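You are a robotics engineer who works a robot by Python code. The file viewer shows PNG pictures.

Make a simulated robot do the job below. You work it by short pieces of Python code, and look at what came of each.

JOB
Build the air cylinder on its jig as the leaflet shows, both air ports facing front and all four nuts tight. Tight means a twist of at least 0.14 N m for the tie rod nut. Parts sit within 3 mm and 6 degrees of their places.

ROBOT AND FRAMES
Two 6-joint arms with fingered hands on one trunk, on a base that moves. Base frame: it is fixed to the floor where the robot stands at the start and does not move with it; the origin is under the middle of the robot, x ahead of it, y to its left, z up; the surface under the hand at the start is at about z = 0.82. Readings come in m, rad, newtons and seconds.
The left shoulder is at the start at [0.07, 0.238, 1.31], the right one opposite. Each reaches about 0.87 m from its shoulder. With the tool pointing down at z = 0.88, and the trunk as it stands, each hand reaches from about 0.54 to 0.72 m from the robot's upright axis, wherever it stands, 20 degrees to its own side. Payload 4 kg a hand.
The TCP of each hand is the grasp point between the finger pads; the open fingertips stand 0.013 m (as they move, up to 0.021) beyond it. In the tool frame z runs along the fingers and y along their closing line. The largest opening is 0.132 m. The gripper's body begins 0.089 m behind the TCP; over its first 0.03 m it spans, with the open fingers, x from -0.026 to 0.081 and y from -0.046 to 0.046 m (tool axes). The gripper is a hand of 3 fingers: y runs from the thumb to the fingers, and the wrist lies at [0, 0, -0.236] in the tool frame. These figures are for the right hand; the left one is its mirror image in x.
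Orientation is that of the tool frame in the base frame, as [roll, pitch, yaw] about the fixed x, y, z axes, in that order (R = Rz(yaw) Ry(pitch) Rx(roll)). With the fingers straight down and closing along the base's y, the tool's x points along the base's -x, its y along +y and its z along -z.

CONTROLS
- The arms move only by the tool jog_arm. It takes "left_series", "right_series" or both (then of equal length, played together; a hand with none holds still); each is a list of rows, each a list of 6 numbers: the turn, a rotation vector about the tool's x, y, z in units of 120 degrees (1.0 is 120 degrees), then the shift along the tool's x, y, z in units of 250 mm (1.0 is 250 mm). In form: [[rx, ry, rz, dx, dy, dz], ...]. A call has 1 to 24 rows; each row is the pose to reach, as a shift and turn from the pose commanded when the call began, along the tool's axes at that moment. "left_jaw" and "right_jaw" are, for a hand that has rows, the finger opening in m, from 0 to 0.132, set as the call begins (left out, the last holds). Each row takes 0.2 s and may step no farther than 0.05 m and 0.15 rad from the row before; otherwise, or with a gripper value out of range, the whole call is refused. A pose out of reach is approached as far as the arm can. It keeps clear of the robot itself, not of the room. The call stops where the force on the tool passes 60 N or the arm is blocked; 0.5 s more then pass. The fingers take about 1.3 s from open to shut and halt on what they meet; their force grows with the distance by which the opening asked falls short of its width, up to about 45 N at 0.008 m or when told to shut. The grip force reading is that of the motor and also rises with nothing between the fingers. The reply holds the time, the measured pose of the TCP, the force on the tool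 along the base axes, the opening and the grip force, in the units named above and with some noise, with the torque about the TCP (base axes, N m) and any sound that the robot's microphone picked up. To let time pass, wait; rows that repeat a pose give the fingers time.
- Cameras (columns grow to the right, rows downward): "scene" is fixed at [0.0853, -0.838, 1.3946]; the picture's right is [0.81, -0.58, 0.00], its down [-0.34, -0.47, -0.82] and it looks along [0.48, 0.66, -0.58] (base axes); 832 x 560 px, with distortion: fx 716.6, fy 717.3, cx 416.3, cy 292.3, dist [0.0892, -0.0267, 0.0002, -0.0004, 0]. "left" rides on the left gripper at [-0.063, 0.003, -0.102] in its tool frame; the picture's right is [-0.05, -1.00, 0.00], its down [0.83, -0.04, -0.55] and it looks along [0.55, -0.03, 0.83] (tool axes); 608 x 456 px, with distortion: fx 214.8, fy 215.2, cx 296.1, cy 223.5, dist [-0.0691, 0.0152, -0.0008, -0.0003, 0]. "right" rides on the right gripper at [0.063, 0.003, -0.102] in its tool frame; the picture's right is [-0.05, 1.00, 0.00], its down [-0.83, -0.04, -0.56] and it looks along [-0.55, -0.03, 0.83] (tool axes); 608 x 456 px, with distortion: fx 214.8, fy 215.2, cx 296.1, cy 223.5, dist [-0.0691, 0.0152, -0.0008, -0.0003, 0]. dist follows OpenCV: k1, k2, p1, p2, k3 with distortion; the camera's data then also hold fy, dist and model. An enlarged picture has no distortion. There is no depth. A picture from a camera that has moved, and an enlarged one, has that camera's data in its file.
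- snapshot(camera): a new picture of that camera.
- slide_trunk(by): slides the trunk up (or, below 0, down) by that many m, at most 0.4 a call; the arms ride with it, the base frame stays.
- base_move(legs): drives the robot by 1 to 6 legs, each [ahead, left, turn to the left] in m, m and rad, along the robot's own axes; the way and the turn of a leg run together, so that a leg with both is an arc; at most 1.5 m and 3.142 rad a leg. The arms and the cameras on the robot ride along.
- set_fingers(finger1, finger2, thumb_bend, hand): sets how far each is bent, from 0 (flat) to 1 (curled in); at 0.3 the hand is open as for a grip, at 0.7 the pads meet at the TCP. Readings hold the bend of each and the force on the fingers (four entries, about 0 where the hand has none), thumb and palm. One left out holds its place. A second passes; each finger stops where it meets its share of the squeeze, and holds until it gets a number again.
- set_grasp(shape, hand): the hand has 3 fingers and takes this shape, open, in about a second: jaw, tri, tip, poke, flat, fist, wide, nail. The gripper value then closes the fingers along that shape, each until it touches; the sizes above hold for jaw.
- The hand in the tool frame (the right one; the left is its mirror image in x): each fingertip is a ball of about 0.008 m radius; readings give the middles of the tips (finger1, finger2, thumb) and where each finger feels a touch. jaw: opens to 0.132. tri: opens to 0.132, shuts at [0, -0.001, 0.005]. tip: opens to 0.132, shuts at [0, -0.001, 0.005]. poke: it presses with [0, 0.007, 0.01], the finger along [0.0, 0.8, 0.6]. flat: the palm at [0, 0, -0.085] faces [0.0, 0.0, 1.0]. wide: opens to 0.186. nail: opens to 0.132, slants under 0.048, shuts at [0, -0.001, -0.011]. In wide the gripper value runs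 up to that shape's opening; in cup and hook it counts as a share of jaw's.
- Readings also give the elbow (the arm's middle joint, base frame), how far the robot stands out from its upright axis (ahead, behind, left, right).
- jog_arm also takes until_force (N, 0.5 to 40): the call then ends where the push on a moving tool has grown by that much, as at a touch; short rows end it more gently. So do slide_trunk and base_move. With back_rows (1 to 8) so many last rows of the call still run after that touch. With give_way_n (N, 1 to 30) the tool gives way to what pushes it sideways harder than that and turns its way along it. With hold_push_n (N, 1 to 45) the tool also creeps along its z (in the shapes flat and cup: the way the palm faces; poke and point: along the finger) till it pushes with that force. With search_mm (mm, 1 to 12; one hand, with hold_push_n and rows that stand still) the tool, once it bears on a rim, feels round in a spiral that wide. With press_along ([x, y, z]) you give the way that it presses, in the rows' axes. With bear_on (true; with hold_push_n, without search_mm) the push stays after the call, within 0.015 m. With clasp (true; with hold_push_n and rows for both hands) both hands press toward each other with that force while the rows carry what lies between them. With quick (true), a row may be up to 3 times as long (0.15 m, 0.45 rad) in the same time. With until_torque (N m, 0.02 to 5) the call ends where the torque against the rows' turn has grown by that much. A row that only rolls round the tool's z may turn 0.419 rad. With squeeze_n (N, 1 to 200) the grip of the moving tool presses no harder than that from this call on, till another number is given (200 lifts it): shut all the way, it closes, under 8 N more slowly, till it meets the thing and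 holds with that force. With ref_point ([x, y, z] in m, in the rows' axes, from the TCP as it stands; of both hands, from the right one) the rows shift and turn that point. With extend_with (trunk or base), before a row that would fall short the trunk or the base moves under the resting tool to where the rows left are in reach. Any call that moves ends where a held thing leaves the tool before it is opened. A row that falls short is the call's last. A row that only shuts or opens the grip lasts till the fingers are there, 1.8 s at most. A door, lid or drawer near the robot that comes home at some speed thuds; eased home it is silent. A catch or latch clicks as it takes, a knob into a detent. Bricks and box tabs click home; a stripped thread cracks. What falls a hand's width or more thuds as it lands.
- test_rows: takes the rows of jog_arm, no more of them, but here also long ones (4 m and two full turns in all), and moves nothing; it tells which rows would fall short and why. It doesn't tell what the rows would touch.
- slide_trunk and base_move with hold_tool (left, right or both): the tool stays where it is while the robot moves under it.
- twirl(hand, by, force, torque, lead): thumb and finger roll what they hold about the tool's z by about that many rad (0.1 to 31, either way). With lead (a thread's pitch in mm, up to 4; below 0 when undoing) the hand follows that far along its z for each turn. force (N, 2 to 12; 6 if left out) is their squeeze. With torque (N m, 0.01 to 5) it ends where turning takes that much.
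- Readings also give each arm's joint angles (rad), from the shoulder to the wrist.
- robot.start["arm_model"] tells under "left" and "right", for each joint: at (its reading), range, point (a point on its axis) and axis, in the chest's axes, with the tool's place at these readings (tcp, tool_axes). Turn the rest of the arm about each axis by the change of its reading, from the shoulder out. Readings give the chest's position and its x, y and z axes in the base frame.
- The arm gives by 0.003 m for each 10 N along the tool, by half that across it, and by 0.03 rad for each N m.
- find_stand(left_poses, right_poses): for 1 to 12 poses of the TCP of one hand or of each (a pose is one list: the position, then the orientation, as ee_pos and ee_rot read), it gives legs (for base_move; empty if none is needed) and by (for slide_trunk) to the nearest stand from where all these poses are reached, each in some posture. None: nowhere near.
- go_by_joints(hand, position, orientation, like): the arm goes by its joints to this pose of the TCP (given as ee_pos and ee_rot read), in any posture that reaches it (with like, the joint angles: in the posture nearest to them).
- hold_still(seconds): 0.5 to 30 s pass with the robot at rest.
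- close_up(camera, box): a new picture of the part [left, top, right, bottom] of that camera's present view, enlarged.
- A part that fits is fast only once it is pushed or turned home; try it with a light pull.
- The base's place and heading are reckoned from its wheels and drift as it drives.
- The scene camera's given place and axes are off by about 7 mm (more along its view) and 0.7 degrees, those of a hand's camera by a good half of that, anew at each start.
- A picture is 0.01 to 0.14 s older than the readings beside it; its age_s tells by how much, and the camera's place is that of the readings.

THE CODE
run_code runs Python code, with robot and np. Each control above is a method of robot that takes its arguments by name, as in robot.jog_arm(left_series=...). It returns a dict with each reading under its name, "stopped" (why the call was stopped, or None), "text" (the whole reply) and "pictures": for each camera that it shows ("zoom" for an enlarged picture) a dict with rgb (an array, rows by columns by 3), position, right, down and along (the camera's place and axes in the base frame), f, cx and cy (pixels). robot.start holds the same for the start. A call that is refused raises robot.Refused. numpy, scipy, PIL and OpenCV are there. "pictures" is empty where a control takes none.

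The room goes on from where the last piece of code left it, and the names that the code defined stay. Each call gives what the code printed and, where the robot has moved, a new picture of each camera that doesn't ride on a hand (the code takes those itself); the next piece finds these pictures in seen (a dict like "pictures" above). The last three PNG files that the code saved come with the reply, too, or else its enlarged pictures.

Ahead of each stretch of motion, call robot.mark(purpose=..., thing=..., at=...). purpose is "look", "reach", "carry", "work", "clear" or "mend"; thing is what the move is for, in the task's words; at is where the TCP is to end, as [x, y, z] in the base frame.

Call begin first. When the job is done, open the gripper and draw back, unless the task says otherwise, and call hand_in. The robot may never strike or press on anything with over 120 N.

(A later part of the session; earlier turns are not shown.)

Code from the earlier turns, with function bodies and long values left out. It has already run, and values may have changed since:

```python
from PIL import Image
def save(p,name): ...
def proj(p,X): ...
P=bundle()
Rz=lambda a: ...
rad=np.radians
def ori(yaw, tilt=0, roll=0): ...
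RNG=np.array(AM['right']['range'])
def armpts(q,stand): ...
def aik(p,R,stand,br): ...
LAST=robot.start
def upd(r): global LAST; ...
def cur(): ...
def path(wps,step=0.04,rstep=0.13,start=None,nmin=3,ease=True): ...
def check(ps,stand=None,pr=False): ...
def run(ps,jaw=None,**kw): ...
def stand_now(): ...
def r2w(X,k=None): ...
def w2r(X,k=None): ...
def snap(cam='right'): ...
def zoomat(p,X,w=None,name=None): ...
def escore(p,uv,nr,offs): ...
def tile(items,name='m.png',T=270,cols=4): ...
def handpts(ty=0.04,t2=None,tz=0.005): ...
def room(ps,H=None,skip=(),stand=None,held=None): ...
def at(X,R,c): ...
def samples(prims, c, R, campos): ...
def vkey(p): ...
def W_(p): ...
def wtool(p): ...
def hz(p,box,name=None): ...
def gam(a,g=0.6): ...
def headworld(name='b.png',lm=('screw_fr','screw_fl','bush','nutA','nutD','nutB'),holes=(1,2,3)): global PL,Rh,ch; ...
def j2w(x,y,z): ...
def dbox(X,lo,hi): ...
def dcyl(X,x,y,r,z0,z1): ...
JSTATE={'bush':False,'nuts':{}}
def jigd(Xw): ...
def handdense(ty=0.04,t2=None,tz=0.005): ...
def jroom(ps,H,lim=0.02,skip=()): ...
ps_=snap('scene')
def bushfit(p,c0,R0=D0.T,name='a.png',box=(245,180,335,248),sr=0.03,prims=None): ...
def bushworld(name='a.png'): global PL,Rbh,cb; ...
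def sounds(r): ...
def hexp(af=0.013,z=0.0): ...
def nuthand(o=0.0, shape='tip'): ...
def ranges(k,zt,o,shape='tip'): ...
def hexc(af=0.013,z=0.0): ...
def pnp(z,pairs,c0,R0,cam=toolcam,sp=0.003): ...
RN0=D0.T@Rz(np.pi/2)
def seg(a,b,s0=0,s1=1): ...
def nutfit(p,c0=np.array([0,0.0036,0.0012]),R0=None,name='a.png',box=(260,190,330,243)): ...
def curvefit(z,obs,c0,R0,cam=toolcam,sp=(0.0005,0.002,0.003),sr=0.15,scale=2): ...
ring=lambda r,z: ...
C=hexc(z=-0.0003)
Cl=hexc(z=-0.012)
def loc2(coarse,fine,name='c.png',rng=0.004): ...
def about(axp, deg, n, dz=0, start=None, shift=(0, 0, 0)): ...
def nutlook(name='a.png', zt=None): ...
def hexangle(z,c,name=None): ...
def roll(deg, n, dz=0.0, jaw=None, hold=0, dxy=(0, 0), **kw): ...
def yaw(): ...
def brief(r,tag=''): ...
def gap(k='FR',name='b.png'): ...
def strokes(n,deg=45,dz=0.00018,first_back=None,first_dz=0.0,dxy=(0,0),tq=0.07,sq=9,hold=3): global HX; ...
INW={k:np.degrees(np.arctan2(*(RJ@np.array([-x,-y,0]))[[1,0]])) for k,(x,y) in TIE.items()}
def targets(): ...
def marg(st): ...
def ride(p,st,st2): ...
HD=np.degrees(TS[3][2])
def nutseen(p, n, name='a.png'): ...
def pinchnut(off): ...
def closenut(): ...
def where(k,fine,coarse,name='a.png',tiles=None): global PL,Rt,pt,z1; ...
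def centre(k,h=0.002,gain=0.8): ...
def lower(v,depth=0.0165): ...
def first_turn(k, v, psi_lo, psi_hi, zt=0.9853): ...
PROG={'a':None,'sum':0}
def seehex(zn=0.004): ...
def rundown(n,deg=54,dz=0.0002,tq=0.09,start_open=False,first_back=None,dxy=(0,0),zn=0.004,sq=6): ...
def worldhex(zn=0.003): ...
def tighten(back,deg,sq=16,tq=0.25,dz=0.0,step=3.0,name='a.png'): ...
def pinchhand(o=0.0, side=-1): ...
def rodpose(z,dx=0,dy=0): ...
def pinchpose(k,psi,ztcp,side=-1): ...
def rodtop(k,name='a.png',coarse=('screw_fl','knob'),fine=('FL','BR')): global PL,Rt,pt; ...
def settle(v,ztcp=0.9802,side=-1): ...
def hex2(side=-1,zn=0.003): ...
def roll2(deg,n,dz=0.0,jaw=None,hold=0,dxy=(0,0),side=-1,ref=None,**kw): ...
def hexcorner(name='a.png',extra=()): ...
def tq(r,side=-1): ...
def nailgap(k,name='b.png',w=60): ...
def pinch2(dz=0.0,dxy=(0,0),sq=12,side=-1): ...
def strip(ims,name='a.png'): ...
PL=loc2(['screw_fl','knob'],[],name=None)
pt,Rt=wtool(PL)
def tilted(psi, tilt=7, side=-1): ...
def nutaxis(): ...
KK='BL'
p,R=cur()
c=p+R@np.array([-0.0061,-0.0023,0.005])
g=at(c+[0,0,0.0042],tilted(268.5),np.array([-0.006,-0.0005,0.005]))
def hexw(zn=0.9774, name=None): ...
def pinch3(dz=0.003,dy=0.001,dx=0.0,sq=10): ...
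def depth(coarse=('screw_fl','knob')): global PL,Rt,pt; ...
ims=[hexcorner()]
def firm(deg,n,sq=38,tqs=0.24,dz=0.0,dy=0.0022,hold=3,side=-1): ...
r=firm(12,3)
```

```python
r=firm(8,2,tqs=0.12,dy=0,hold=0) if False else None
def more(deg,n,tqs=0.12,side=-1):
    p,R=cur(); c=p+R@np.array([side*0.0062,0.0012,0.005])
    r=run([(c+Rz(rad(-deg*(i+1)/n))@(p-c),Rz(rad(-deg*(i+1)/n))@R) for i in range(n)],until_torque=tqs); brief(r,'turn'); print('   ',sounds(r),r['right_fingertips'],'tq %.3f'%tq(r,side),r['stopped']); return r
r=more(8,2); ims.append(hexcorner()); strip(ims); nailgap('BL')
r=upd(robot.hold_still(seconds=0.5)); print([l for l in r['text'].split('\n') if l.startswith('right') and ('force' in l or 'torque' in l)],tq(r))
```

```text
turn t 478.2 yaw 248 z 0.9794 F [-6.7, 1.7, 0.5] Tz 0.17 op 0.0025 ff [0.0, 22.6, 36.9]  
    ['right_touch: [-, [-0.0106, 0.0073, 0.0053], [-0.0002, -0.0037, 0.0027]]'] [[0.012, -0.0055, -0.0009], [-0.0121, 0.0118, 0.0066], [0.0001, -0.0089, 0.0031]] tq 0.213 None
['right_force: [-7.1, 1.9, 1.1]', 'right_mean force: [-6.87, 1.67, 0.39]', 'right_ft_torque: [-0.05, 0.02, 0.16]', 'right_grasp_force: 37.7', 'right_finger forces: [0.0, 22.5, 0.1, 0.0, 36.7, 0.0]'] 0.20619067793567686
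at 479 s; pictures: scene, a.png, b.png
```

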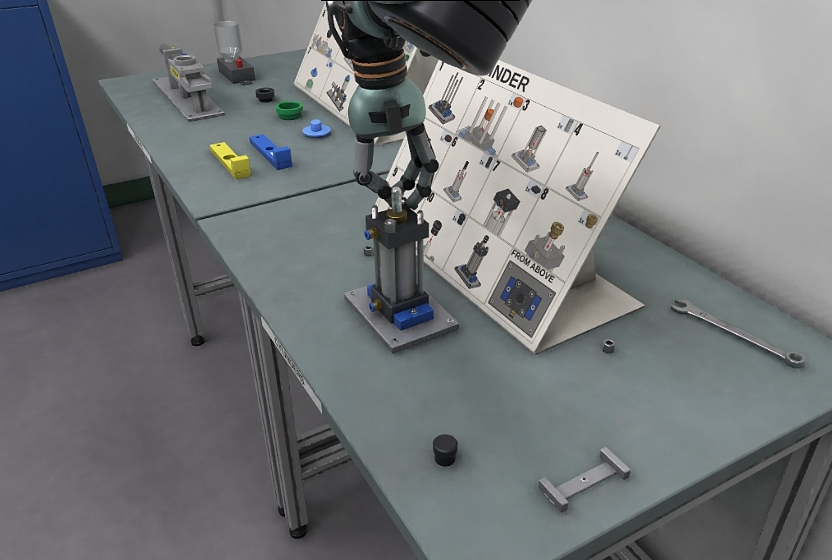

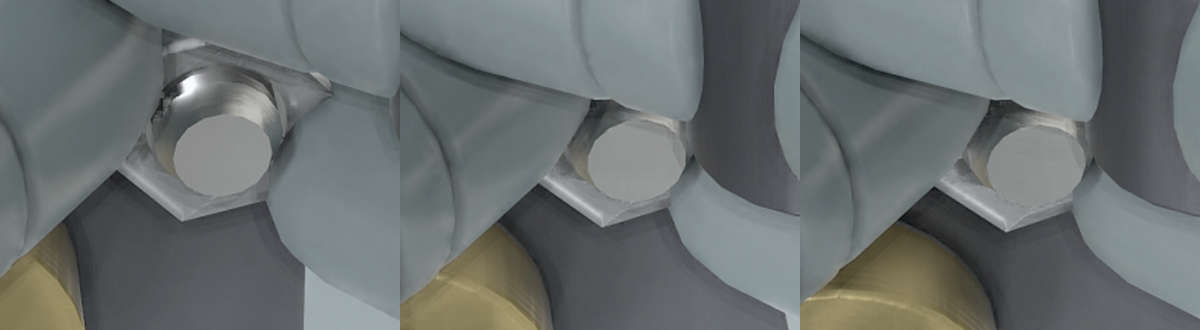

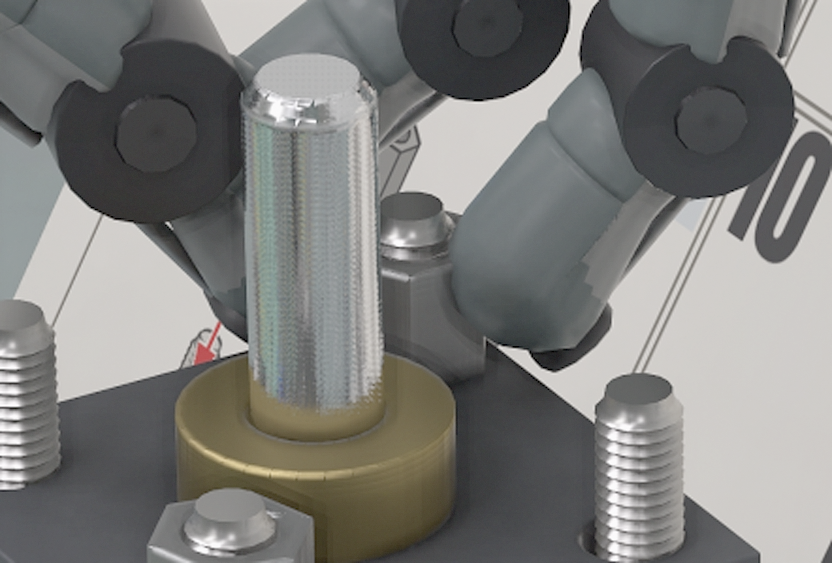

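```python
def hexw_scene(k,zn=0.9776,name='c.png'):
    c=np.r_[P[k][:2],zn]; z=zoomat(ps_,c-[0,0,0.004],32); pw=W_(z); best=[]
    for w in np.arange(0,60,1.):
        R=Rz(rad(w+30)); X,T=samples(hexp(0.0129),c,R,pw['position']); Xw=c+X@R.T; uv=proj(pw,Xw); t=proj(pw,Xw+1e-4*T@R.T)-uv; t/=np.linalg.norm(t,axis=1,keepdims=True); nr=np.stack([t[:,1],-t[:,0]],1)
        g=np.arange(-12,13,1.); offs=np.stack(np.meshgrid(g,g),-1).reshape(-1,2); s=escore(z,uv,nr,offs); best.append((s.max(),w,offs[s.argmax()],uv))
    s,w,o,uv=max(best,key=lambda b:b[0]); tile([(z,(uv+o).mean(0),uv+o,'w %.0f'%w)],name,T=420,cols=1); return w,o
w,o=hexw_scene('FR'); print(w,o,'start yaws',[(w+22+60*i) for i in range(2)],INW['FR'])
```

```text
43.0 [1. 3.] start yaws [np.float64(65.0), np.float64(125.0)] 39.6
at 479 s; pictures: c.png
```

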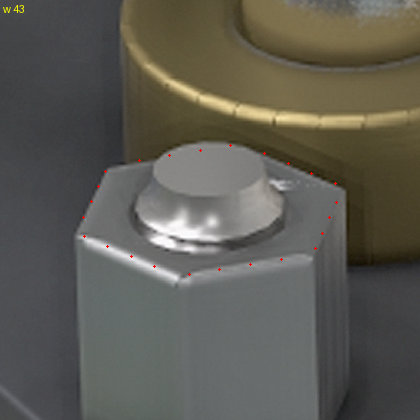

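```python
def pinchpose(k,psi,ztcp,side=-1,tilt=7,y=-0.0005):
    R=tilted(psi,tilt); c=np.array([side*0.006,y,0.005]); p=w2r(P[k])-R@c; p[2]=ztcp; return p,R
p0,R0=cur(); g=pinchpose('FR',67,0.990); top=w2r(j2w(0,0,1.036))
robot.mark(purpose='clear',thing='tie rod nut',at=[float(x) for x in p0+[0,0,0.05]])
ps=[(p0+R0@np.array([0,-0.002,0]),R0)]*2; s0=ps[-1]
ps+=path([(s0[0]+[0,0,0.02],tilted(242,5)),(s0[0]+[-0.003,-0.003,0.05],tilted(215,2)),(top,ori(160)),(g[0]+[0.002,0.002,0.043],tilted(95,4)),(g[0]+[0,0,0.016],tilted(72,7)),g],step=0.02,start=s0)
print(len(ps),check(ps),jroom(ps,handdense(0.018),0.006,skip=('nBL','BL','cap')),room(ps,handpts(0.02)))
```

```text
29 [0.52, 0.52, 0.57, 0.58, 0.58, 0.58, 0.59, 0.61, 0.62, 0.65, 0.68, 0.72, 0.77, 0.76, 0.71, 0.69, 0.65, 0.61, 0.54, -1.0, -1.0, -1.0, -1.0, -1.0, -1.0, -1.0, 0.52, 0.6, 0.63] {'nFR': (0.004, 28)} {}
at 479 s; pictures: none, as the robot has not moved
```

```python
for k,psis,side in (('FR',range(25,96,10),-1),('BR',range(115,186,10),-1),('FL',range(75,146,10),1)):
    for z in (0.979,0.99,1.005):
        print(k,z,check([pinchpose(k,a,z,side) for a in psis]))
print(check([(w2r(j2w(-0.02,-0.02,z)),ori(90)) for z in (1.0,1.02,1.03,1.04)]))
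```

```text
FR 0.979 [0.45, 0.58, 0.61, 0.64, 0.68, 0.71, 0.75, 0.79]
FR 0.99 [0.41, 0.49, 0.53, 0.58, 0.62, 0.67, 0.71, 0.75]
FR 1.005 [-1.0, -1.0, -1.0, -1.0, 0.5, 0.57, 0.63, 0.68]
BR 0.979 [0.68, 0.65, 0.63, 0.61, 0.6, 0.59, 0.59, 0.59]
BR 0.99 [0.69, 0.66, 0.63, 0.61, 0.6, 0.59, 0.59, 0.59]
BR 1.005 [0.71, 0.67, 0.64, 0.62, 0.6, 0.59, 0.59, 0.6]
FL 0.979 [0.65, 0.61, 0.58, 0.55, 0.52, 0.5, 0.48, 0.46]
FL 0.99 [0.65, 0.61, 0.57, 0.54, 0.51, 0.49, 0.47, 0.45]
FL 1.005 [0.65, 0.61, 0.57, 0.53, 0.5, 0.47, 0.45, 0.44]
[0.67, 0.52, -1.0, -1.0]
at 479 s; pictures: none, as the robot has not moved
```

```python
np.set_printoptions(precision=2,suppress=True)
st=stand_now(); st4=(-0.115,-0.45,rad(72),1.487)
for s_ in (st,st4):
    print(np.round(s_,3))
    for a in (30,60,90): print(' FR',a,aik(*pinchpose('FR',a,0.979),s_,1))
    for a in (120,180): print(' BR',a,aik(*pinchpose('BR',a,0.979),s_,1))
    for z in (1.0,1.04): print(' top',z,aik(w2r(j2w(0,0,z)),ori(130),s_,1))
    print(' knob',aik(w2r(P['knob']),ori(130),s_,1))
    for cz in (1.33,1.36,1.39): print(' C',cz,aik(w2r(P['nutC']),ori(102),s_[:3]+(cz,),1),' B',aik(w2r(P['nutB']),ori(94),s_[:3]+(cz,),1))
np.set_printoptions(precision=4,suppress=True); print(RNG)
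```

```text
[-0.1  -0.45  1.4   1.49]
 FR 30 [-0.59  1.28  0.    1.62 -1.8   0.9   2.45]
 FR 60 [-0.49  1.21  0.    1.55 -1.79  1.03  1.84]
 FR 90 [-0.38  1.14  0.    1.5  -1.85  1.19  1.29]
 BR 120 [-0.21  1.06  0.    1.31 -1.94  1.34  0.62]
 BR 180 [-0.16  1.    0.    1.36 -2.14  1.42 -0.34]
 top 1.0 [-0.3   1.13  0.    1.53 -2.    1.25  0.66]
 top 1.04 [-0.46  1.38  0.    1.63 -1.78  1.12  0.76]
 knob [-0.95  0.88  0.    1.61 -2.3   0.65  0.75]
 C 1.33 [-0.88  1.4   0.    0.92 -1.03  0.82  0.24]  B [ 0.66  0.63  0.    0.62 -2.65  1.41  0.82]
 C 1.36 [-0.54  1.21  0.    0.79 -1.39  0.95  0.24]  B [ 0.8   0.59  0.    0.32 -2.72  1.24  0.73]
 C 1.39 [-0.29  1.08  0.    0.6  -1.6   1.01  0.15]  B None
[-0.12 -0.45  1.26  1.49]
 FR 30 [-0.11  0.88  0.    1.5  -2.16  1.34  2.24]
 FR 60 [-0.04  0.85  0.    1.43 -2.16  1.42  1.66]
 FR 90 [ 0.03  0.81  0.    1.37 -2.22  1.52  1.11]
 BR 120 [ 0.19  0.78  0.    1.16 -2.32  1.57  0.45]
 BR 180 [ 0.2   0.73  0.    1.2  -2.49  1.6  -0.55]
 top 1.0 [ 0.1   0.78  0.    1.39 -2.36  1.55  0.43]
 top 1.04 [ 0.09  0.86  0.    1.49 -2.28  1.61  0.5 ]
 knob [-0.72  0.82  0.    1.58 -2.32  0.86  0.56]
 C 1.33 [-0.11  1.13  0.    0.8  -1.81  1.19  0.3 ]  B None
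 C 1.36 [ 0.05  1.04  0.    0.63 -1.95  1.18  0.2 ]  B None
 C 1.39 [ 0.32  0.94  0.    0.31 -2.11  1.12  0.01]  B None
[[-1.1519  2.9671]
 [-0.4014  2.5656]
 [ 0.      0.    ]
 [ 0.0349  2.5133]
 [-2.8623  2.8623]
 [-2.0071  2.0071]
 [-3.002   3.002 ]]
at 479 s; pictures: none, as the robot has not moved
```

```python
p0,R0=cur(); Rn=ori(214-HD); pn,_=at(w2r(P['nutB']),Rn,np.array([0,0.003,0.002])); DT=0.155
ps=[(p0+R0@np.array([0,-0.002,0]),R0)]*2; s0=ps[-1]
ps2=path([(s0[0]+[0.001,0.003,0.017],tilted(246,5)),(s0[0]+[0.012,0.05,0.03],tilted(235,2)),(pn+[0,0,0.022+DT],Rn)],step=0.03,start=s0)
st=stand_now(); low=st[:3]+(st[3]-DT,)
print(len(ps2),check(ps2),jroom(ps2,handdense(0.018),0.006,skip=('nBL','BL','cap')),room(ps2,handpts(0.02)),check([(pn,Rn)],low),room([(pn,Rn)],handpts(0.02),stand=low),aik(pn,Rn,low,1))
q=aik(pn,Rn,low,1); A=armpts(q,low); s=np.linspace(0,1,15)[:,None]; F=r2w(A[3]+(A[5]-A[3])*s); print('forearm to rod',min(v.min() for v in jigd(F).values()))
```

```text
8 [0.58, 0.55, 0.49, 0.47, 0.39, 0.31, 0.26, 0.23] {} {} [0.2] {'leaf': (0.03, 0), 'table': (-0.0, 0)} [ 0.6705  0.6249  0.      0.6145 -2.6586  1.4092 -1.2653]
forearm to rod 0.11758155901440161
at 479 s; pictures: none, as the robot has not moved
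```

```python
JSTATE['nuts']={'FR':0.9776,'BL':0.9772}
robot.mark(purpose='clear',thing='tie rod nut',at=[float(x) for x in ps2[2][0]])
r=run(ps[:1]+ps2[:2],jaw=0.02) if False else None
robot.mark(purpose='reach',thing='tie rod nut',at=[float(x) for x in pn])
r=run(ps+ps2,jaw=0.02); brief(r,'over'); print(sounds(r))
if not r['stopped']:
    r=upd(robot.slide_trunk(by=-DT)); brief(r,'trunk')
p1=snap(); off,ptt=nutseen(p1,'nutB'); print(off,ptt); Image.fromarray(p1['rgb']).save('b.png')
```

```text
over t 481.3 yaw 213 z 1.0106 F [-0.3, 0.6, -0.6] Tz 0.03 op 0.0207 ff [0.1, 0.0, 0.0]  
[]
trunk t 483.8 yaw 213 z 0.8557 F [0.8, 0.6, 0.0] Tz 0.03 op 0.0207 ff [0.0, 0.0, 0.1]  
[-0.0039 -0.0016  0.0232] [ 0.5696 -0.0337  0.8551]
at 484 s; pictures: scene, a.png, b.png
```

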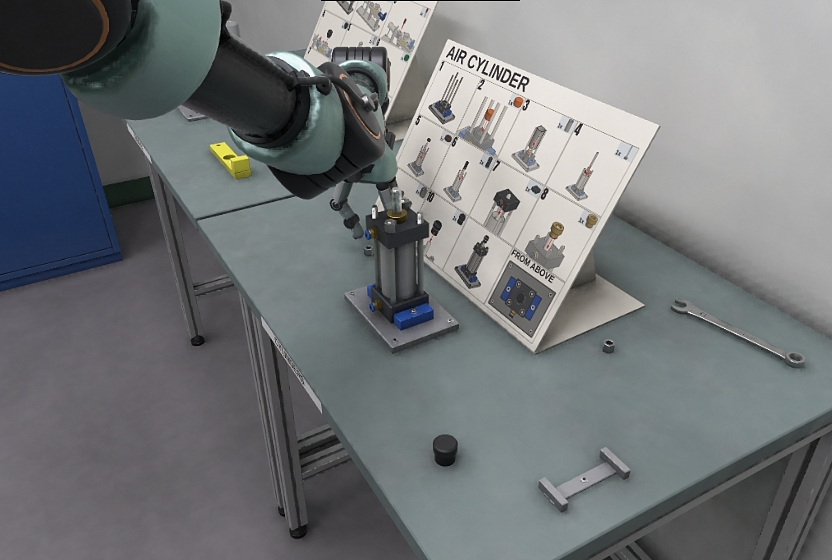

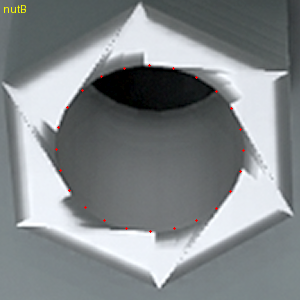

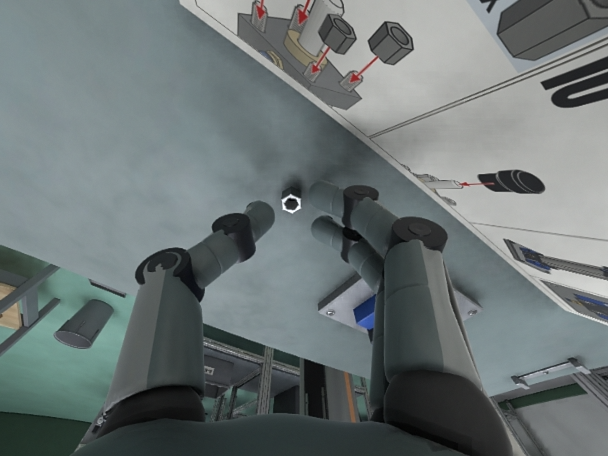

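```python
r,za,o=pinchnut(off); save(za,'a.png')
if r['stopped'] and np.abs(o).max()<2.2:
    r=closenut(); p1=snap(); hz(p1,[250,180,340,248],'b.png')
```

```text
down t 486.0 yaw 213 z 0.8341 F [0.3, 0.6, 1.7] Tz 0.03 op 0.0202 ff [0.1, 0.8, 0.6]  stopped in row 8 (right hand): the force on the tool changed by as much as was asked; the 
hex 0.0 offset mm [-0.7407  0.5556]
shut t 487.6 yaw 213 z 0.8334 F [0.5, -0.3, 2.3] Tz 0.0 op 0.0042 ff [2.8, 4.1, 6.5]
at 488 s; pictures: scene, a.png, b.png
```

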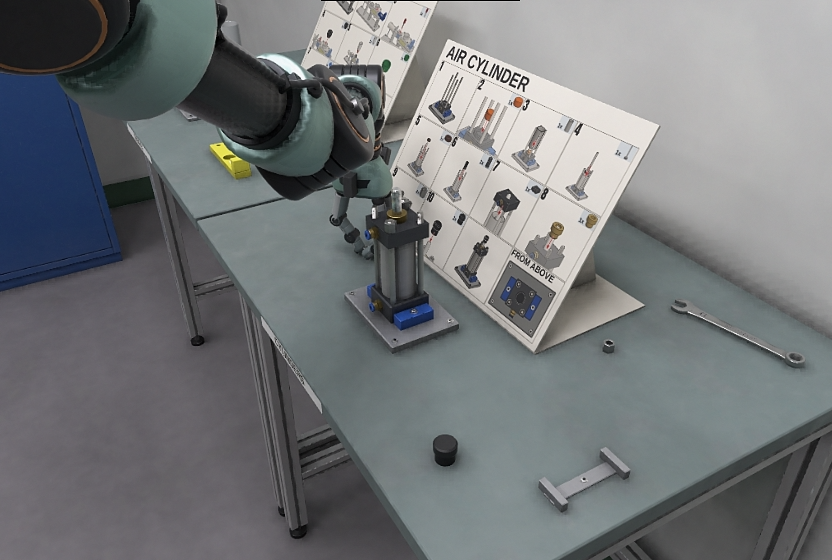

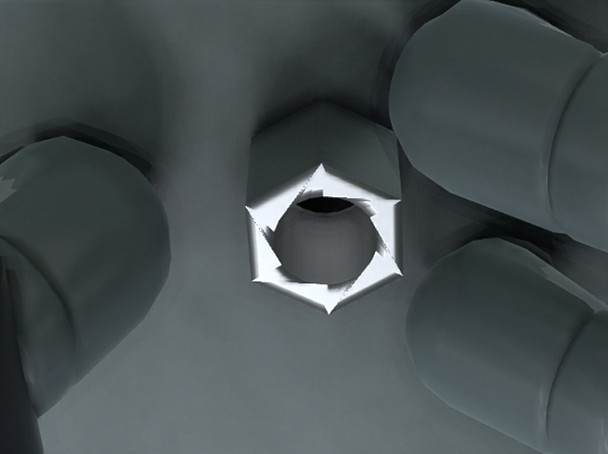

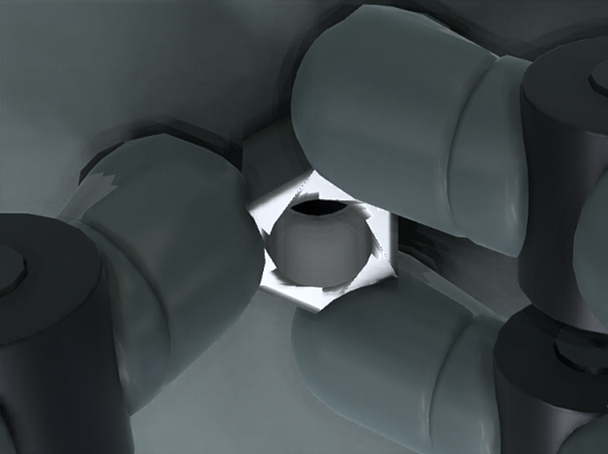

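```python
KK='FL'; Rq=ori(119-HD); nb=np.array([-0.0004,0.0027,0.0142]); pq,_=at(w2r(P['FL']+[0,0,0.005]),Rq,nb)
robot.mark(purpose='carry',thing='tie rod nut',at=[float(x) for x in pq-[0,0,0.016]])
p0,R0=cur(); r=run([(p0+[0,0,z],R0) for z in (0.003,0.008,0.016)]); brief(r,'lift'); ff=r['right_finger forces']
if min(ff[0],ff[1],ff[4])>1.5 and not r['stopped']:
    r=upd(robot.slide_trunk(by=0.155)); brief(r,'trunk')
    p0,R0=cur(); ps=path([(w2r(j2w(-0.025,0.075,1.006)),ori(150)),(pq+[-0.008,0.012,0.003],ori(124)),(pq,Rq)],step=0.03)
    H=np.vstack([handdense(0.01),[[0,.003,.007,.008]]]); print(len(ps),check(ps),jroom(ps,H,0.012))
    if not r['stopped']: r=run(ps); brief(r,'over'); print(sounds(r))
PL=snap(); Image.fromarray(PL['rgb']).save('b.png'); z1=hz(PL,(255,170,335,230))
Image.fromarray(gam(z1['rgb'],0.6)).resize((1216,908),Image.BICUBIC).save('a.png')
```

```text
lift t 489.2 yaw 213 z 0.8480 F [-0.5, -0.2, 0.2] Tz 0.02 op 0.0042 ff [2.9, 3.1, 4.8]  
trunk t 491.7 yaw 213 z 1.0015 F [0.2, 0.3, 0.6] Tz 0.0 op 0.0042 ff [2.8, 3.1, 4.6]  
15 [0.25, 0.29, 0.33, 0.36, 0.4, 0.43, 0.44, 0.45, 0.46, 0.48, 0.5, 0.53, 0.58, 0.62, 0.64] {'FL': (0.0041, 14), 'rod': (0.0061, 14)}
over t 495.1 yaw 119 z 1.0009 F [0.3, 0.4, -1.3] Tz 0.0 op 0.0047 ff [3.1, 3.3, 4.8]  
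['right_touch: [[0.0061, 0.0051, 0.0042], [-0.006, 0.0041, 0.0056], [-0.0002, -0.004, 0.0035]]']
at 495 s; pictures: scene, b.png, a.png
```

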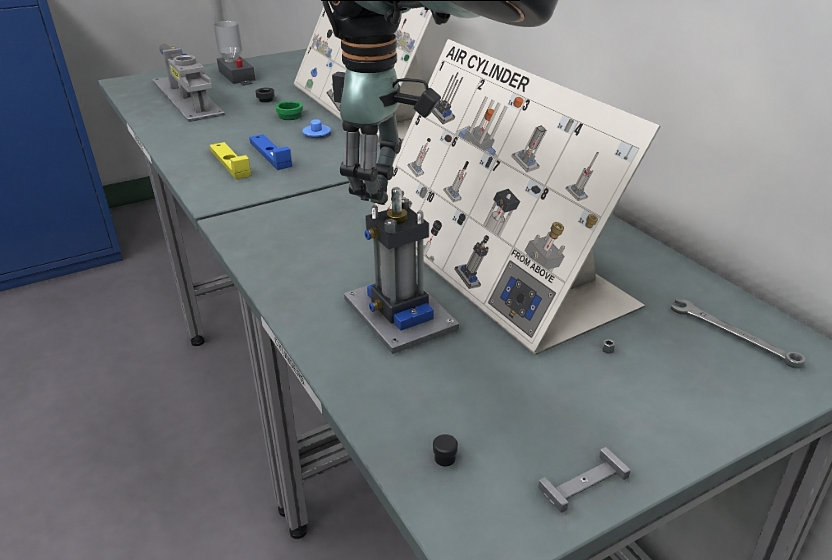

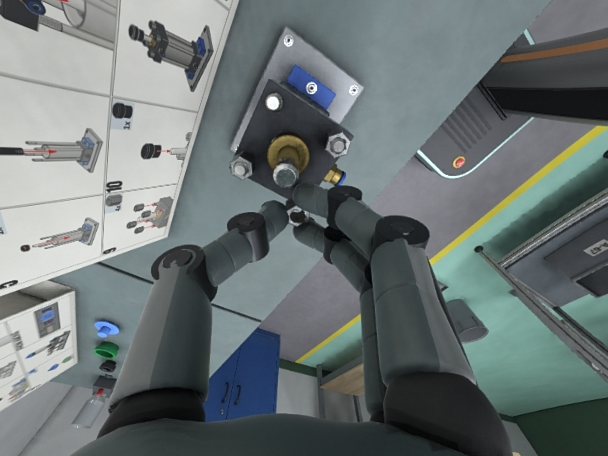

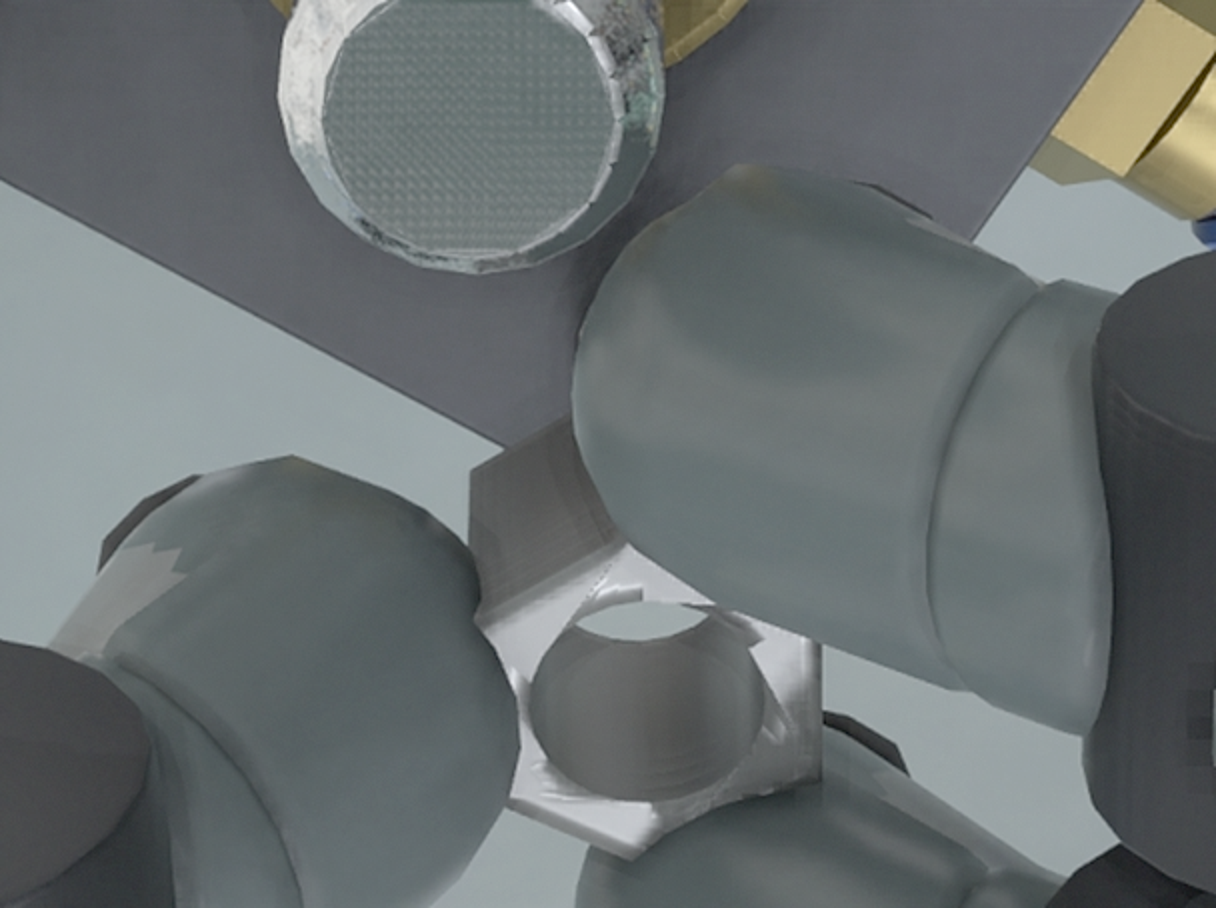

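```python
obs=[(ring(0.00432,-0.0003),[(531,705),(764,700),(648,601),(650,801),(565,772),(566,630)]),(ring(0.00432,-0.012),[(642,642),(580,627),(705,616)]),(Cl[2],[(470,471)]),(C[4],[(634,859)]),(Cl[[1,2]],[(568,417)]),(C[[5,0]],[(821,650),(822,770)]),(C[[3,4]],[(512,808)]),(C[[1,2]],[(485,613),(610,540)])]
cn,Rn_=curvefit(z1,obs,np.array([0,0.003,0.002]),RN0)
print('nut top',np.round(cn*1e3,2),'axis(down)',np.round(np.degrees(-Rn_[:2,2]),1),'bottom',np.round((cn-0.0123*Rn_[:,2])*1e3,2))
CO=('screw_fr','screw_br'); v=where('FL',['BR','BL','FR'],CO,tiles='c.png')
zS=zoomat(ps_,P['FL']+[0,0,0.008],55,'b.png')
```

```text
res [-0.3  1.3 -0.   1.6  0.1  0.1  0.5 -1.5  0.1  0.3 -1.7  4.6  4.  -0.3 -0.5  3.1  1.  -2.   1.9]
nut top [-0.24  2.66  1.86] axis(down) [-0.4 -2.5] bottom [-0.32  2.11 14.15]
view [ 0.2 -0.4 -0.8 -0.8 -0.1  0.2] {'screw_fr': 0.6, 'screw_br': 0.5, 'BR': 0.3, 'BL': 0.2, 'FR': 0.1}
rod top in tool [-1.44  3.89 20.33] tcp z 1.0002
at 495 s; pictures: c.png, a.png, b.png
```

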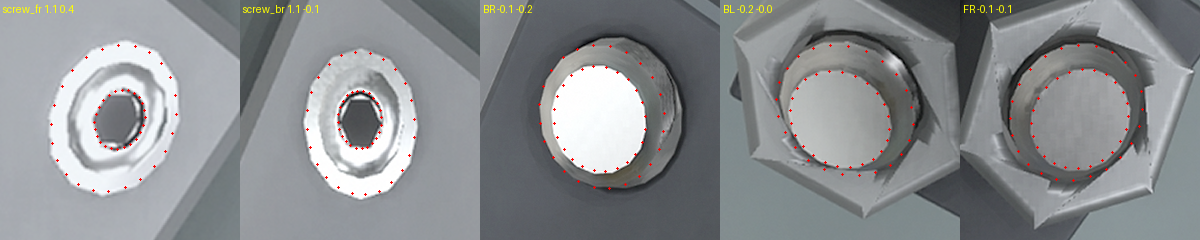

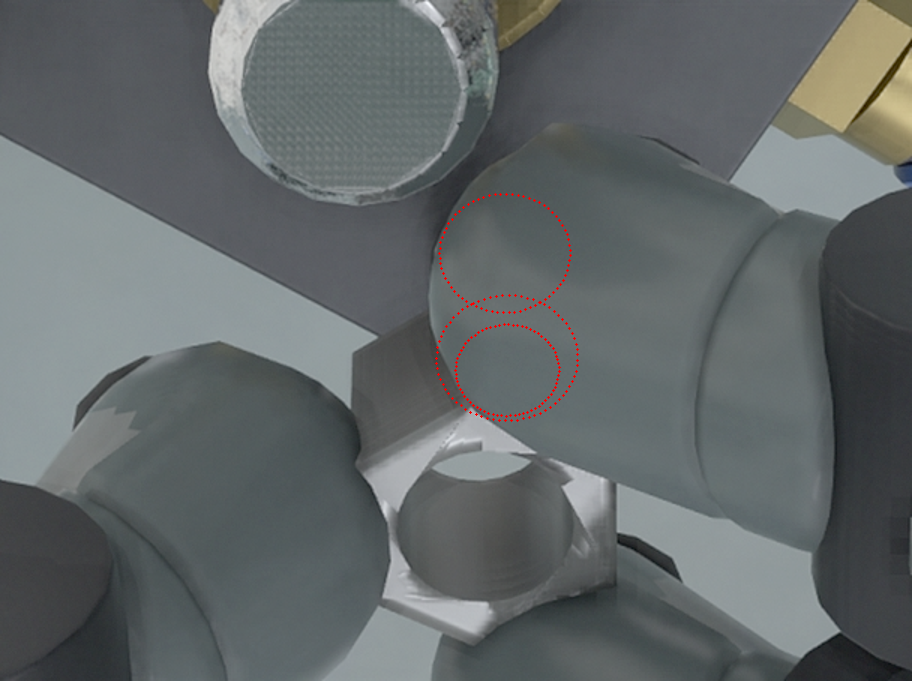

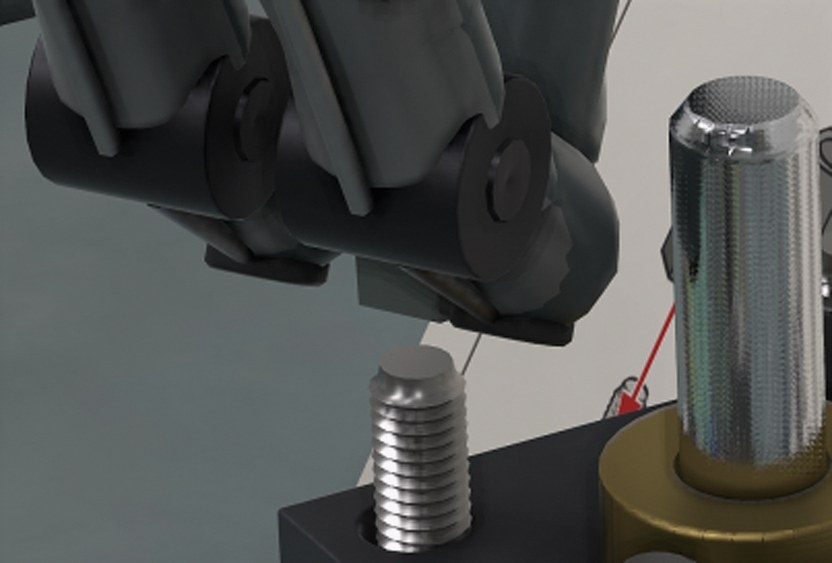

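```python
nb=np.array([-0.0003,0.0021,0.0142]); nax=np.array([0.007,0.043,-1]); nax/=np.linalg.norm(nax)
centre('FL',h=0.0025); v=where('FL',['BR','BL','FR'],CO); print(np.round((v-nb)*1e3,2),Rt@nax)
if np.linalg.norm((v-nb)[:2])<0.002:
    lower(v,0.013); v=where('FL',['BR','BL','FR'],CO)
zS=zoomat(ps_,P['FL']+[0,0,0.0],55,'b.png')
```

```text
centre t 496.2 yaw 119 z 0.9979 F [0.7, -0.6, 0.0] Tz -0.02 op 0.0047 ff [3.1, 3.2, 4.7]  
view [ 0.1 -0.3 -0.2 -0.9 -0.5  0.2] {'screw_fr': 0.2, 'screw_br': 0.3, 'BR': 0.1, 'BL': 0.4, 'FR': 0.1}
rod top in tool [-0.8   2.17 17.1 ] tcp z 0.9969
[-0.5   0.07  2.9 ] [-0.0072 -0.0054  1.    ]
lower t 498.8 yaw 119 z 0.9830 F [-0.1, -1.7, 1.0] Tz 0.01 op 0.0032 ff [4.5, 2.9, 3.9]  stopped in row 9 (right hand): the force on the tool changed by as much as was asked; the 
['right_touch: [[0.0065, 0.0071, 0.0044], [-0.0057, 0.0052, 0.0051], [-0.0008, -0.0025, 0.0037]]']
view [-0.1  0.1 -0.  -1.   0.4  0. ] {'screw_fr': 0.5, 'screw_br': 0.3, 'BR': 0.4, 'BL': 0.1, 'FR': 0.2}
rod top in tool [0.42 3.49 2.09] tcp z 0.9819
at 499 s; pictures: scene, a.png, b.png
```

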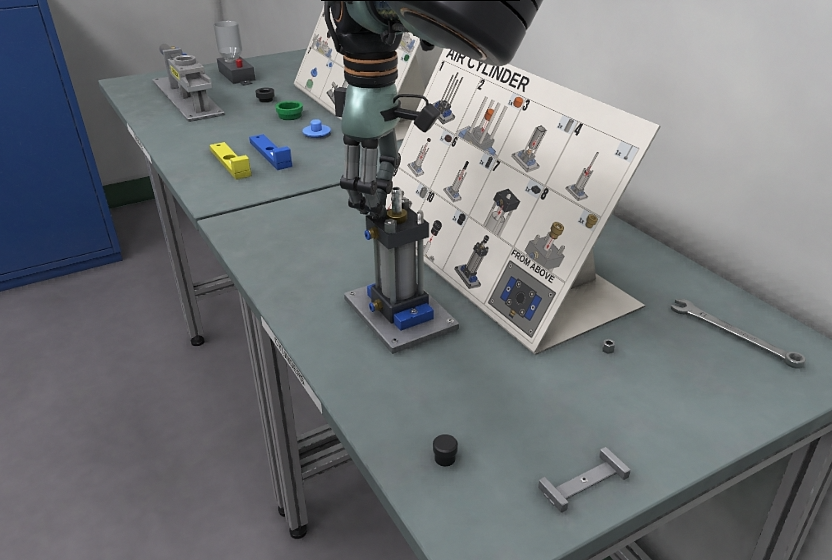

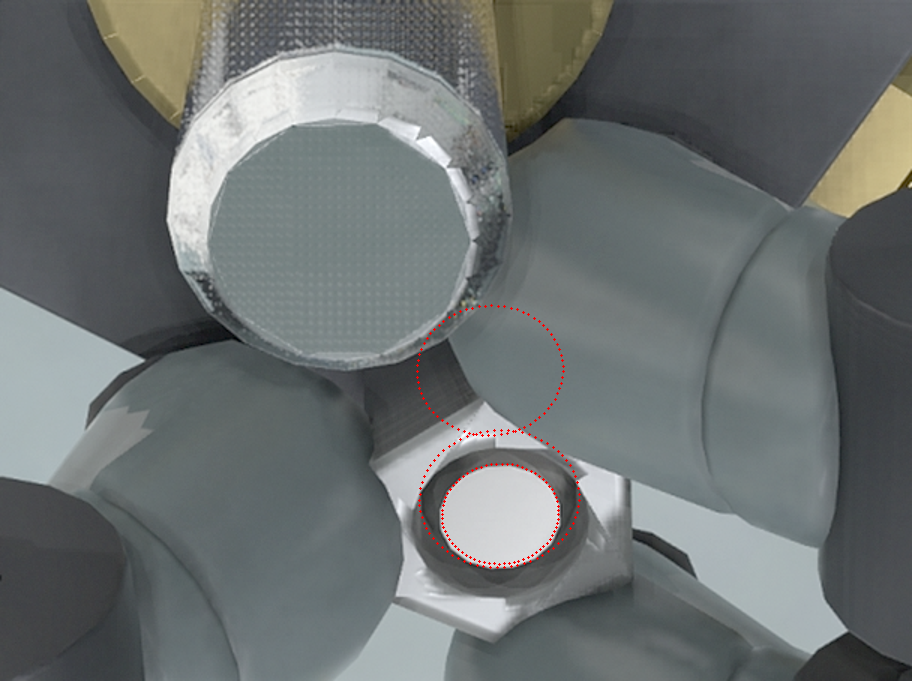

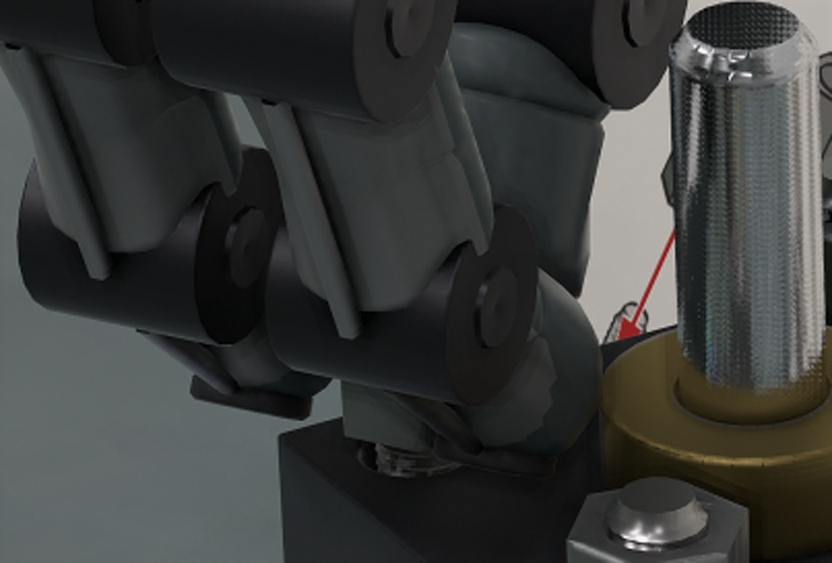

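```python
def first_turn2(v,deg,psi_hi,side,zt=0.9835):
    robot.mark(purpose='work',thing='tie rod nut',at=[float(x) for x in cur()[0]])
    axp=np.array([v[0],v[1],0.004])
    r=run(about(axp,-deg,max(2,int(deg/7)),dz=-0.0001),until_torque=0.15); brief(r,'first')
    p,R=cur(); c=p+R@axp; c[2]+=zt-pt[2]-0.001
    g=at(c,ori(psi_hi-HD),np.array([side*0.006,-0.0008,0.005])); mid=at(c,ori((psi_hi+yaw())/2-HD),np.array([side*0.005,-0.0003,0.005]))
    r=run([(p,R)]*2+path([mid,g],rstep=0.13,ease=False),jaw=0.017); brief(r,'back'); return r
def seen2(side,zn):
    # hexagon heading and centre in the tool frame, hand open
    p_=snap(); z=hz(p_,(246,190,326,250) if side<0 else (246,168,326,228)); a,o,uv=hexangle(z,np.array([side*0.006,-0.0005,zn]))
    d=0 if PROG['a'] is None else (PROG['a']-a-25)%60+25
    PROG['a']=a; PROG['sum']+=d; PROG['pic']=(z,uv.mean(0),uv,'a %.0f'%a)
    return (a-side*28.7+30)%60-30,o/12.5,d
def rundown2(n,side,deg=64,dz=0.0002,start_open=False,first_back=None,dxy=(0,0),zn=0.0025,sq=10,tqs=0.085,bmax=19):
    for i in range(n):
        if i or not start_open:
            r=roll2(-(first_back if i==0 and first_back else deg),4,jaw=0.016,hold=1,dz=dz,dxy=dxy if i==0 else (0,0),side=side,ref=[side*0.006,-0.0006,0.005])
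            if r['stopped'] or np.linalg.norm(r['right_force'])>5: brief(r,'BACK'); return r
        b,o,d=seen2(side,zn); fb=max(LAST['right_finger forces'])
        if b>bmax or b<-12: print('phase',b,'off',o,'last step',d); return None
        r=roll2(deg,4,jaw=0.002,hold=3,side=side,squeeze_n=sq,ref=[side*0.006,-0.0006,0.005]); t=tq(r,side)
        brief(r,'%d b %.0f (+%.0f =%.0f) off %s fb %.1f tq %.2f'%(i,b,d,PROG['sum'],np.round(o,1),fb,t))
        ff=r['right_finger forces']
        if r['stopped'] or t>tqs or np.linalg.norm(r['right_force'])>7 or ff[0 if side>0 else 1]<2.5 or r.get('heard'): print(sounds(r)); break
    return r
PROG.update(a=None,sum=0)
r=first_turn2(v,19,139,1); print(sounds(r))
PL=loc2(CO,('BR','BL','FR'),name=None); pt,Rt=wtool(PL); print(np.round(Rt.T@(P['FL']-pt)*1e3,1),pt[2])
print(seen2(1,0.0025)); tile([PROG['pic']],'a.png',T=420,cols=1); hz(PL,(235,150,345,240),'b.png')
```

```text
first t 499.6 yaw 99 z 0.9824 F [0.9, -0.6, 0.8] Tz 0.01 op 0.0029 ff [4.1, 3.2, 4.4]  
back t 502.4 yaw 139 z 0.9827 F [0.1, 0.2, 0.3] Tz 0.01 op 0.0171 ff [0.0, 0.1, 0.0]  
[]
view [-0.4 -0.3 -0.3 -0.9 -0.3  1.1] {'screw_fr': 0.3, 'screw_br': 0.8, 'BR': 0.1, 'BL': 0.3, 'FR': 0.7}
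[ 6.7 -1.4  3.4] 0.9833164849455415
(np.float64(-6.199999999999999), array([-1.28, -0.48]), 0)
at 502 s; pictures: scene, a.png, b.png
```

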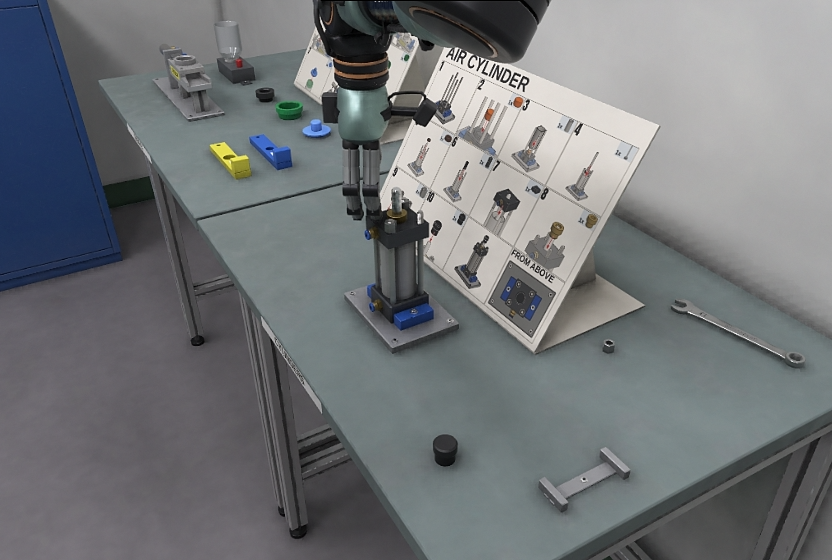

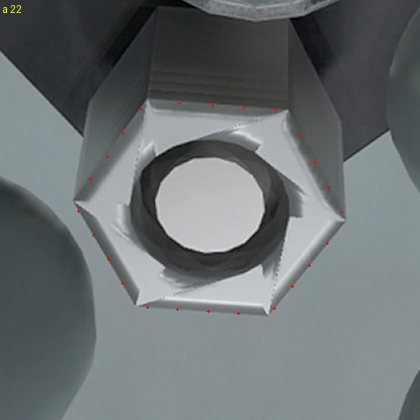

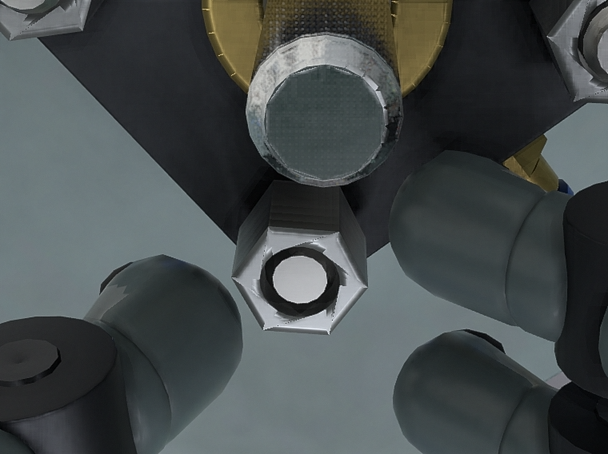

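```python
PROG.update(a=None,sum=0)
r=rundown2(1,1,deg=63,start_open=True); print(sounds(r))
hz(snap(),(235,150,345,240),'b.png')
if r and not r['stopped']: r=rundown2(2,1,deg=63,dxy=(0.0005,-0.0003))
tile([PROG['pic']],'a.png',T=420,cols=1)
```

```text
0 b -6 (+0 =0) off [-1.3 -0.5] fb 0.1 tq 0.06 t 504.7 yaw 76 z 0.9826 F [3.0, 2.3, -0.1] Tz 0.07 op 0.0041 ff [6.7, 0.1, 9.7]  
['right_touch: [[0.0092, 0.0046, 0.0052], -, [0.003, -0.0055, 0.0051]]']
0 b -3 (+57 =57) off [-1.1 -0.2] fb 0.1 tq 0.00 t 509.2 yaw 76 z 0.9832 F [-0.4, 1.0, 0.8] Tz 0.0 op 0.0047 ff [4.4, 0.0, 5.7]  
1 b -2 (+58 =116) off [-1.4 -0.5] fb 0.1 tq 0.04 t 513.6 yaw 76 z 0.9824 F [2.2, 0.9, 0.3] Tz 0.05 op 0.0058 ff [5.3, 0.1, 7.8]
at 514 s; pictures: scene, b.png, a.png
```

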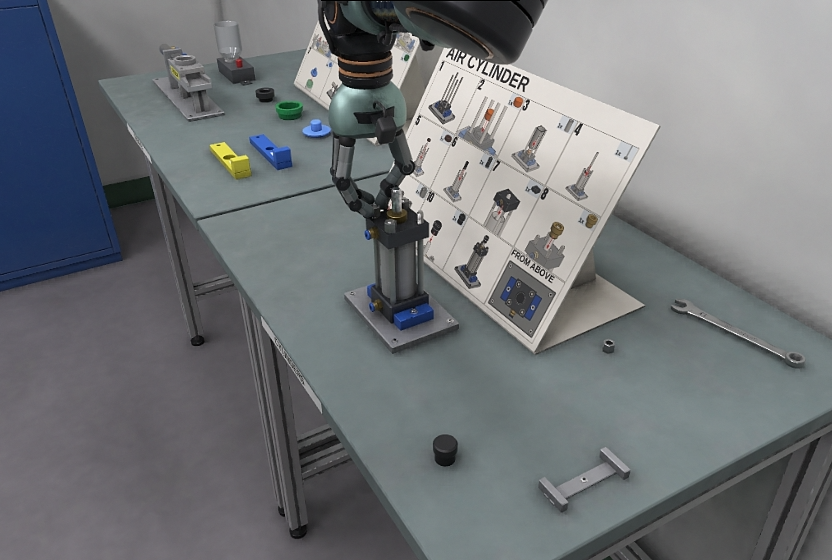

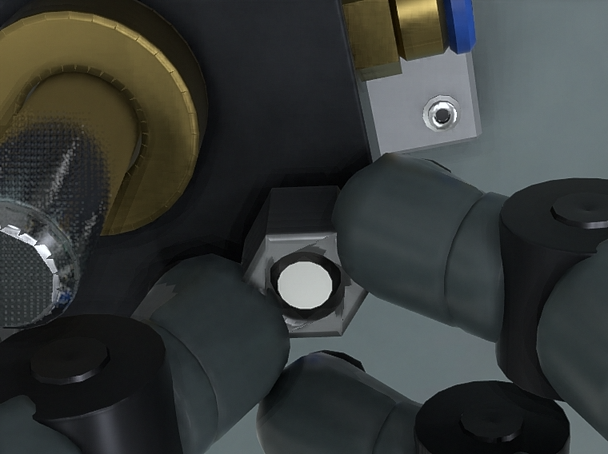

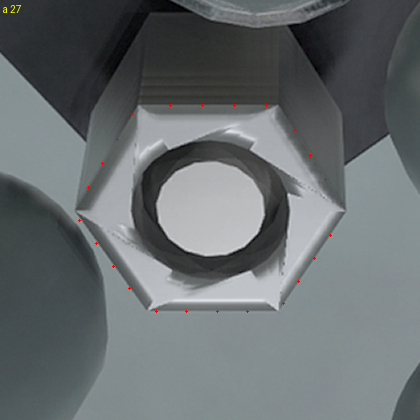

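```python
r=rundown2(14,1,deg=63,dz=0.00012,zn=0.003)
tile([PROG['pic']],'a.png',T=420,cols=1); nailgap('FL')
```

```text
0 b -0 (+58 =174) off [-1.3 -0.2] fb 0.1 tq 0.00 t 518.1 yaw 76 z 0.9823 F [0.2, 1.3, -0.8] Tz 0.0 op 0.0063 ff [5.1, 0.0, 5.4]  
1 b 1 (+58 =232) off [-1.1 -0.2] fb 0.1 tq 0.00 t 522.5 yaw 76 z 0.9843 F [-1.7, 0.5, -0.2] Tz -0.01 op 0.0056 ff [4.2, 0.0, 2.9]  
2 b 1 (+60 =292) off [-1.9  0.6] fb 0.1 tq 0.02 t 527.0 yaw 76 z 0.9828 F [0.3, 2.1, 1.3] Tz 0.02 op 0.0051 ff [6.9, 0.0, 8.1]  
3 b 1 (+60 =352) off [-2.1  0.3] fb 0.1 tq -0.00 t 532.4 yaw 75 z 0.9828 F [1.9, 3.8, -0.3] Tz 0.0 op 0.0044 ff [5.7, 0.0, 8.0]  
4 b -2 (+63 =416) off [-2.1  0. ] fb 0.1 tq 0.04 t 537.4 yaw 76 z 0.9820 F [0.5, 2.7, 0.3] Tz 0.04 op 0.0064 ff [6.1, 0.0, 7.5]  
5 b -0 (+58 =474) off [-1.8  0.6] fb 0.1 tq -0.01 t 541.8 yaw 76 z 0.9829 F [2.1, 0.7, 0.8] Tz 0.0 op 0.0041 ff [3.8, 0.0, 5.6]  
6 b -0 (+60 =534) off [-1.  -0.6] fb 0.1 tq 0.02 t 546.2 yaw 76 z 0.9823 F [0.2, 2.0, -0.2] Tz 0.02 op 0.0064 ff [3.1, 0.1, 4.3]  
7 b -0 (+60 =594) off [-1.4 -0.3] fb 0.1 tq 0.00 t 550.6 yaw 76 z 0.9821 F [2.1, 2.2, 0.3] Tz 0.01 op 0.0046 ff [4.1, 0.0, 6.3]  
8 b -2 (+62 =656) off [-1.6  0.2] fb 0.1 tq -0.01 t 555.0 yaw 76 z 0.9825 F [2.9, 1.4, 0.2] Tz 0.0 op 0.0027 ff [7.1, 0.1, 9.2]  
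9 b -0 (+58 =714) off [-2.1 -0.3] fb 0.2 tq 0.03 t 559.5 yaw 76 z 0.9820 F [2.1, 3.0, -0.4] Tz 0.04 op 0.006 ff [6.2, 0.0, 9.4]  
10 b -0 (+60 =774) off [-1.3  0.3] fb 0.1 tq 0.01 t 564.7 yaw 76 z 0.9823 F [-0.3, 1.0, 0.2] Tz 0.01 op 0.0062 ff [4.1, 0.0, 3.3]  
11 b 1 (+58 =832) off [-0.6 -0.3] fb 0.1 tq -0.00 t 569.2 yaw 76 z 0.9829 F [-0.6, 1.7, -0.1] Tz -0.01 op 0.0066 ff [3.8, 0.0, 3.6]  
12 b 1 (+60 =892) off [-1.6  0.3] fb 0.1 tq 0.02 t 573.5 yaw 76 z 0.9828 F [2.4, 1.9, -0.5] Tz 0.03 op 0.0044 ff [6.1, 0.0, 8.4]  
13 b -0 (+62 =954) off [-1.9 -0.6] fb 0.1 tq 0.03 t 578.1 yaw 76 z 0.9823 F [-0.5, -0.5, 0.9] Tz 0.03 op 0.0055 ff [4.2, 0.1, 4.2]
at 578 s; pictures: scene, a.png, b.png
```

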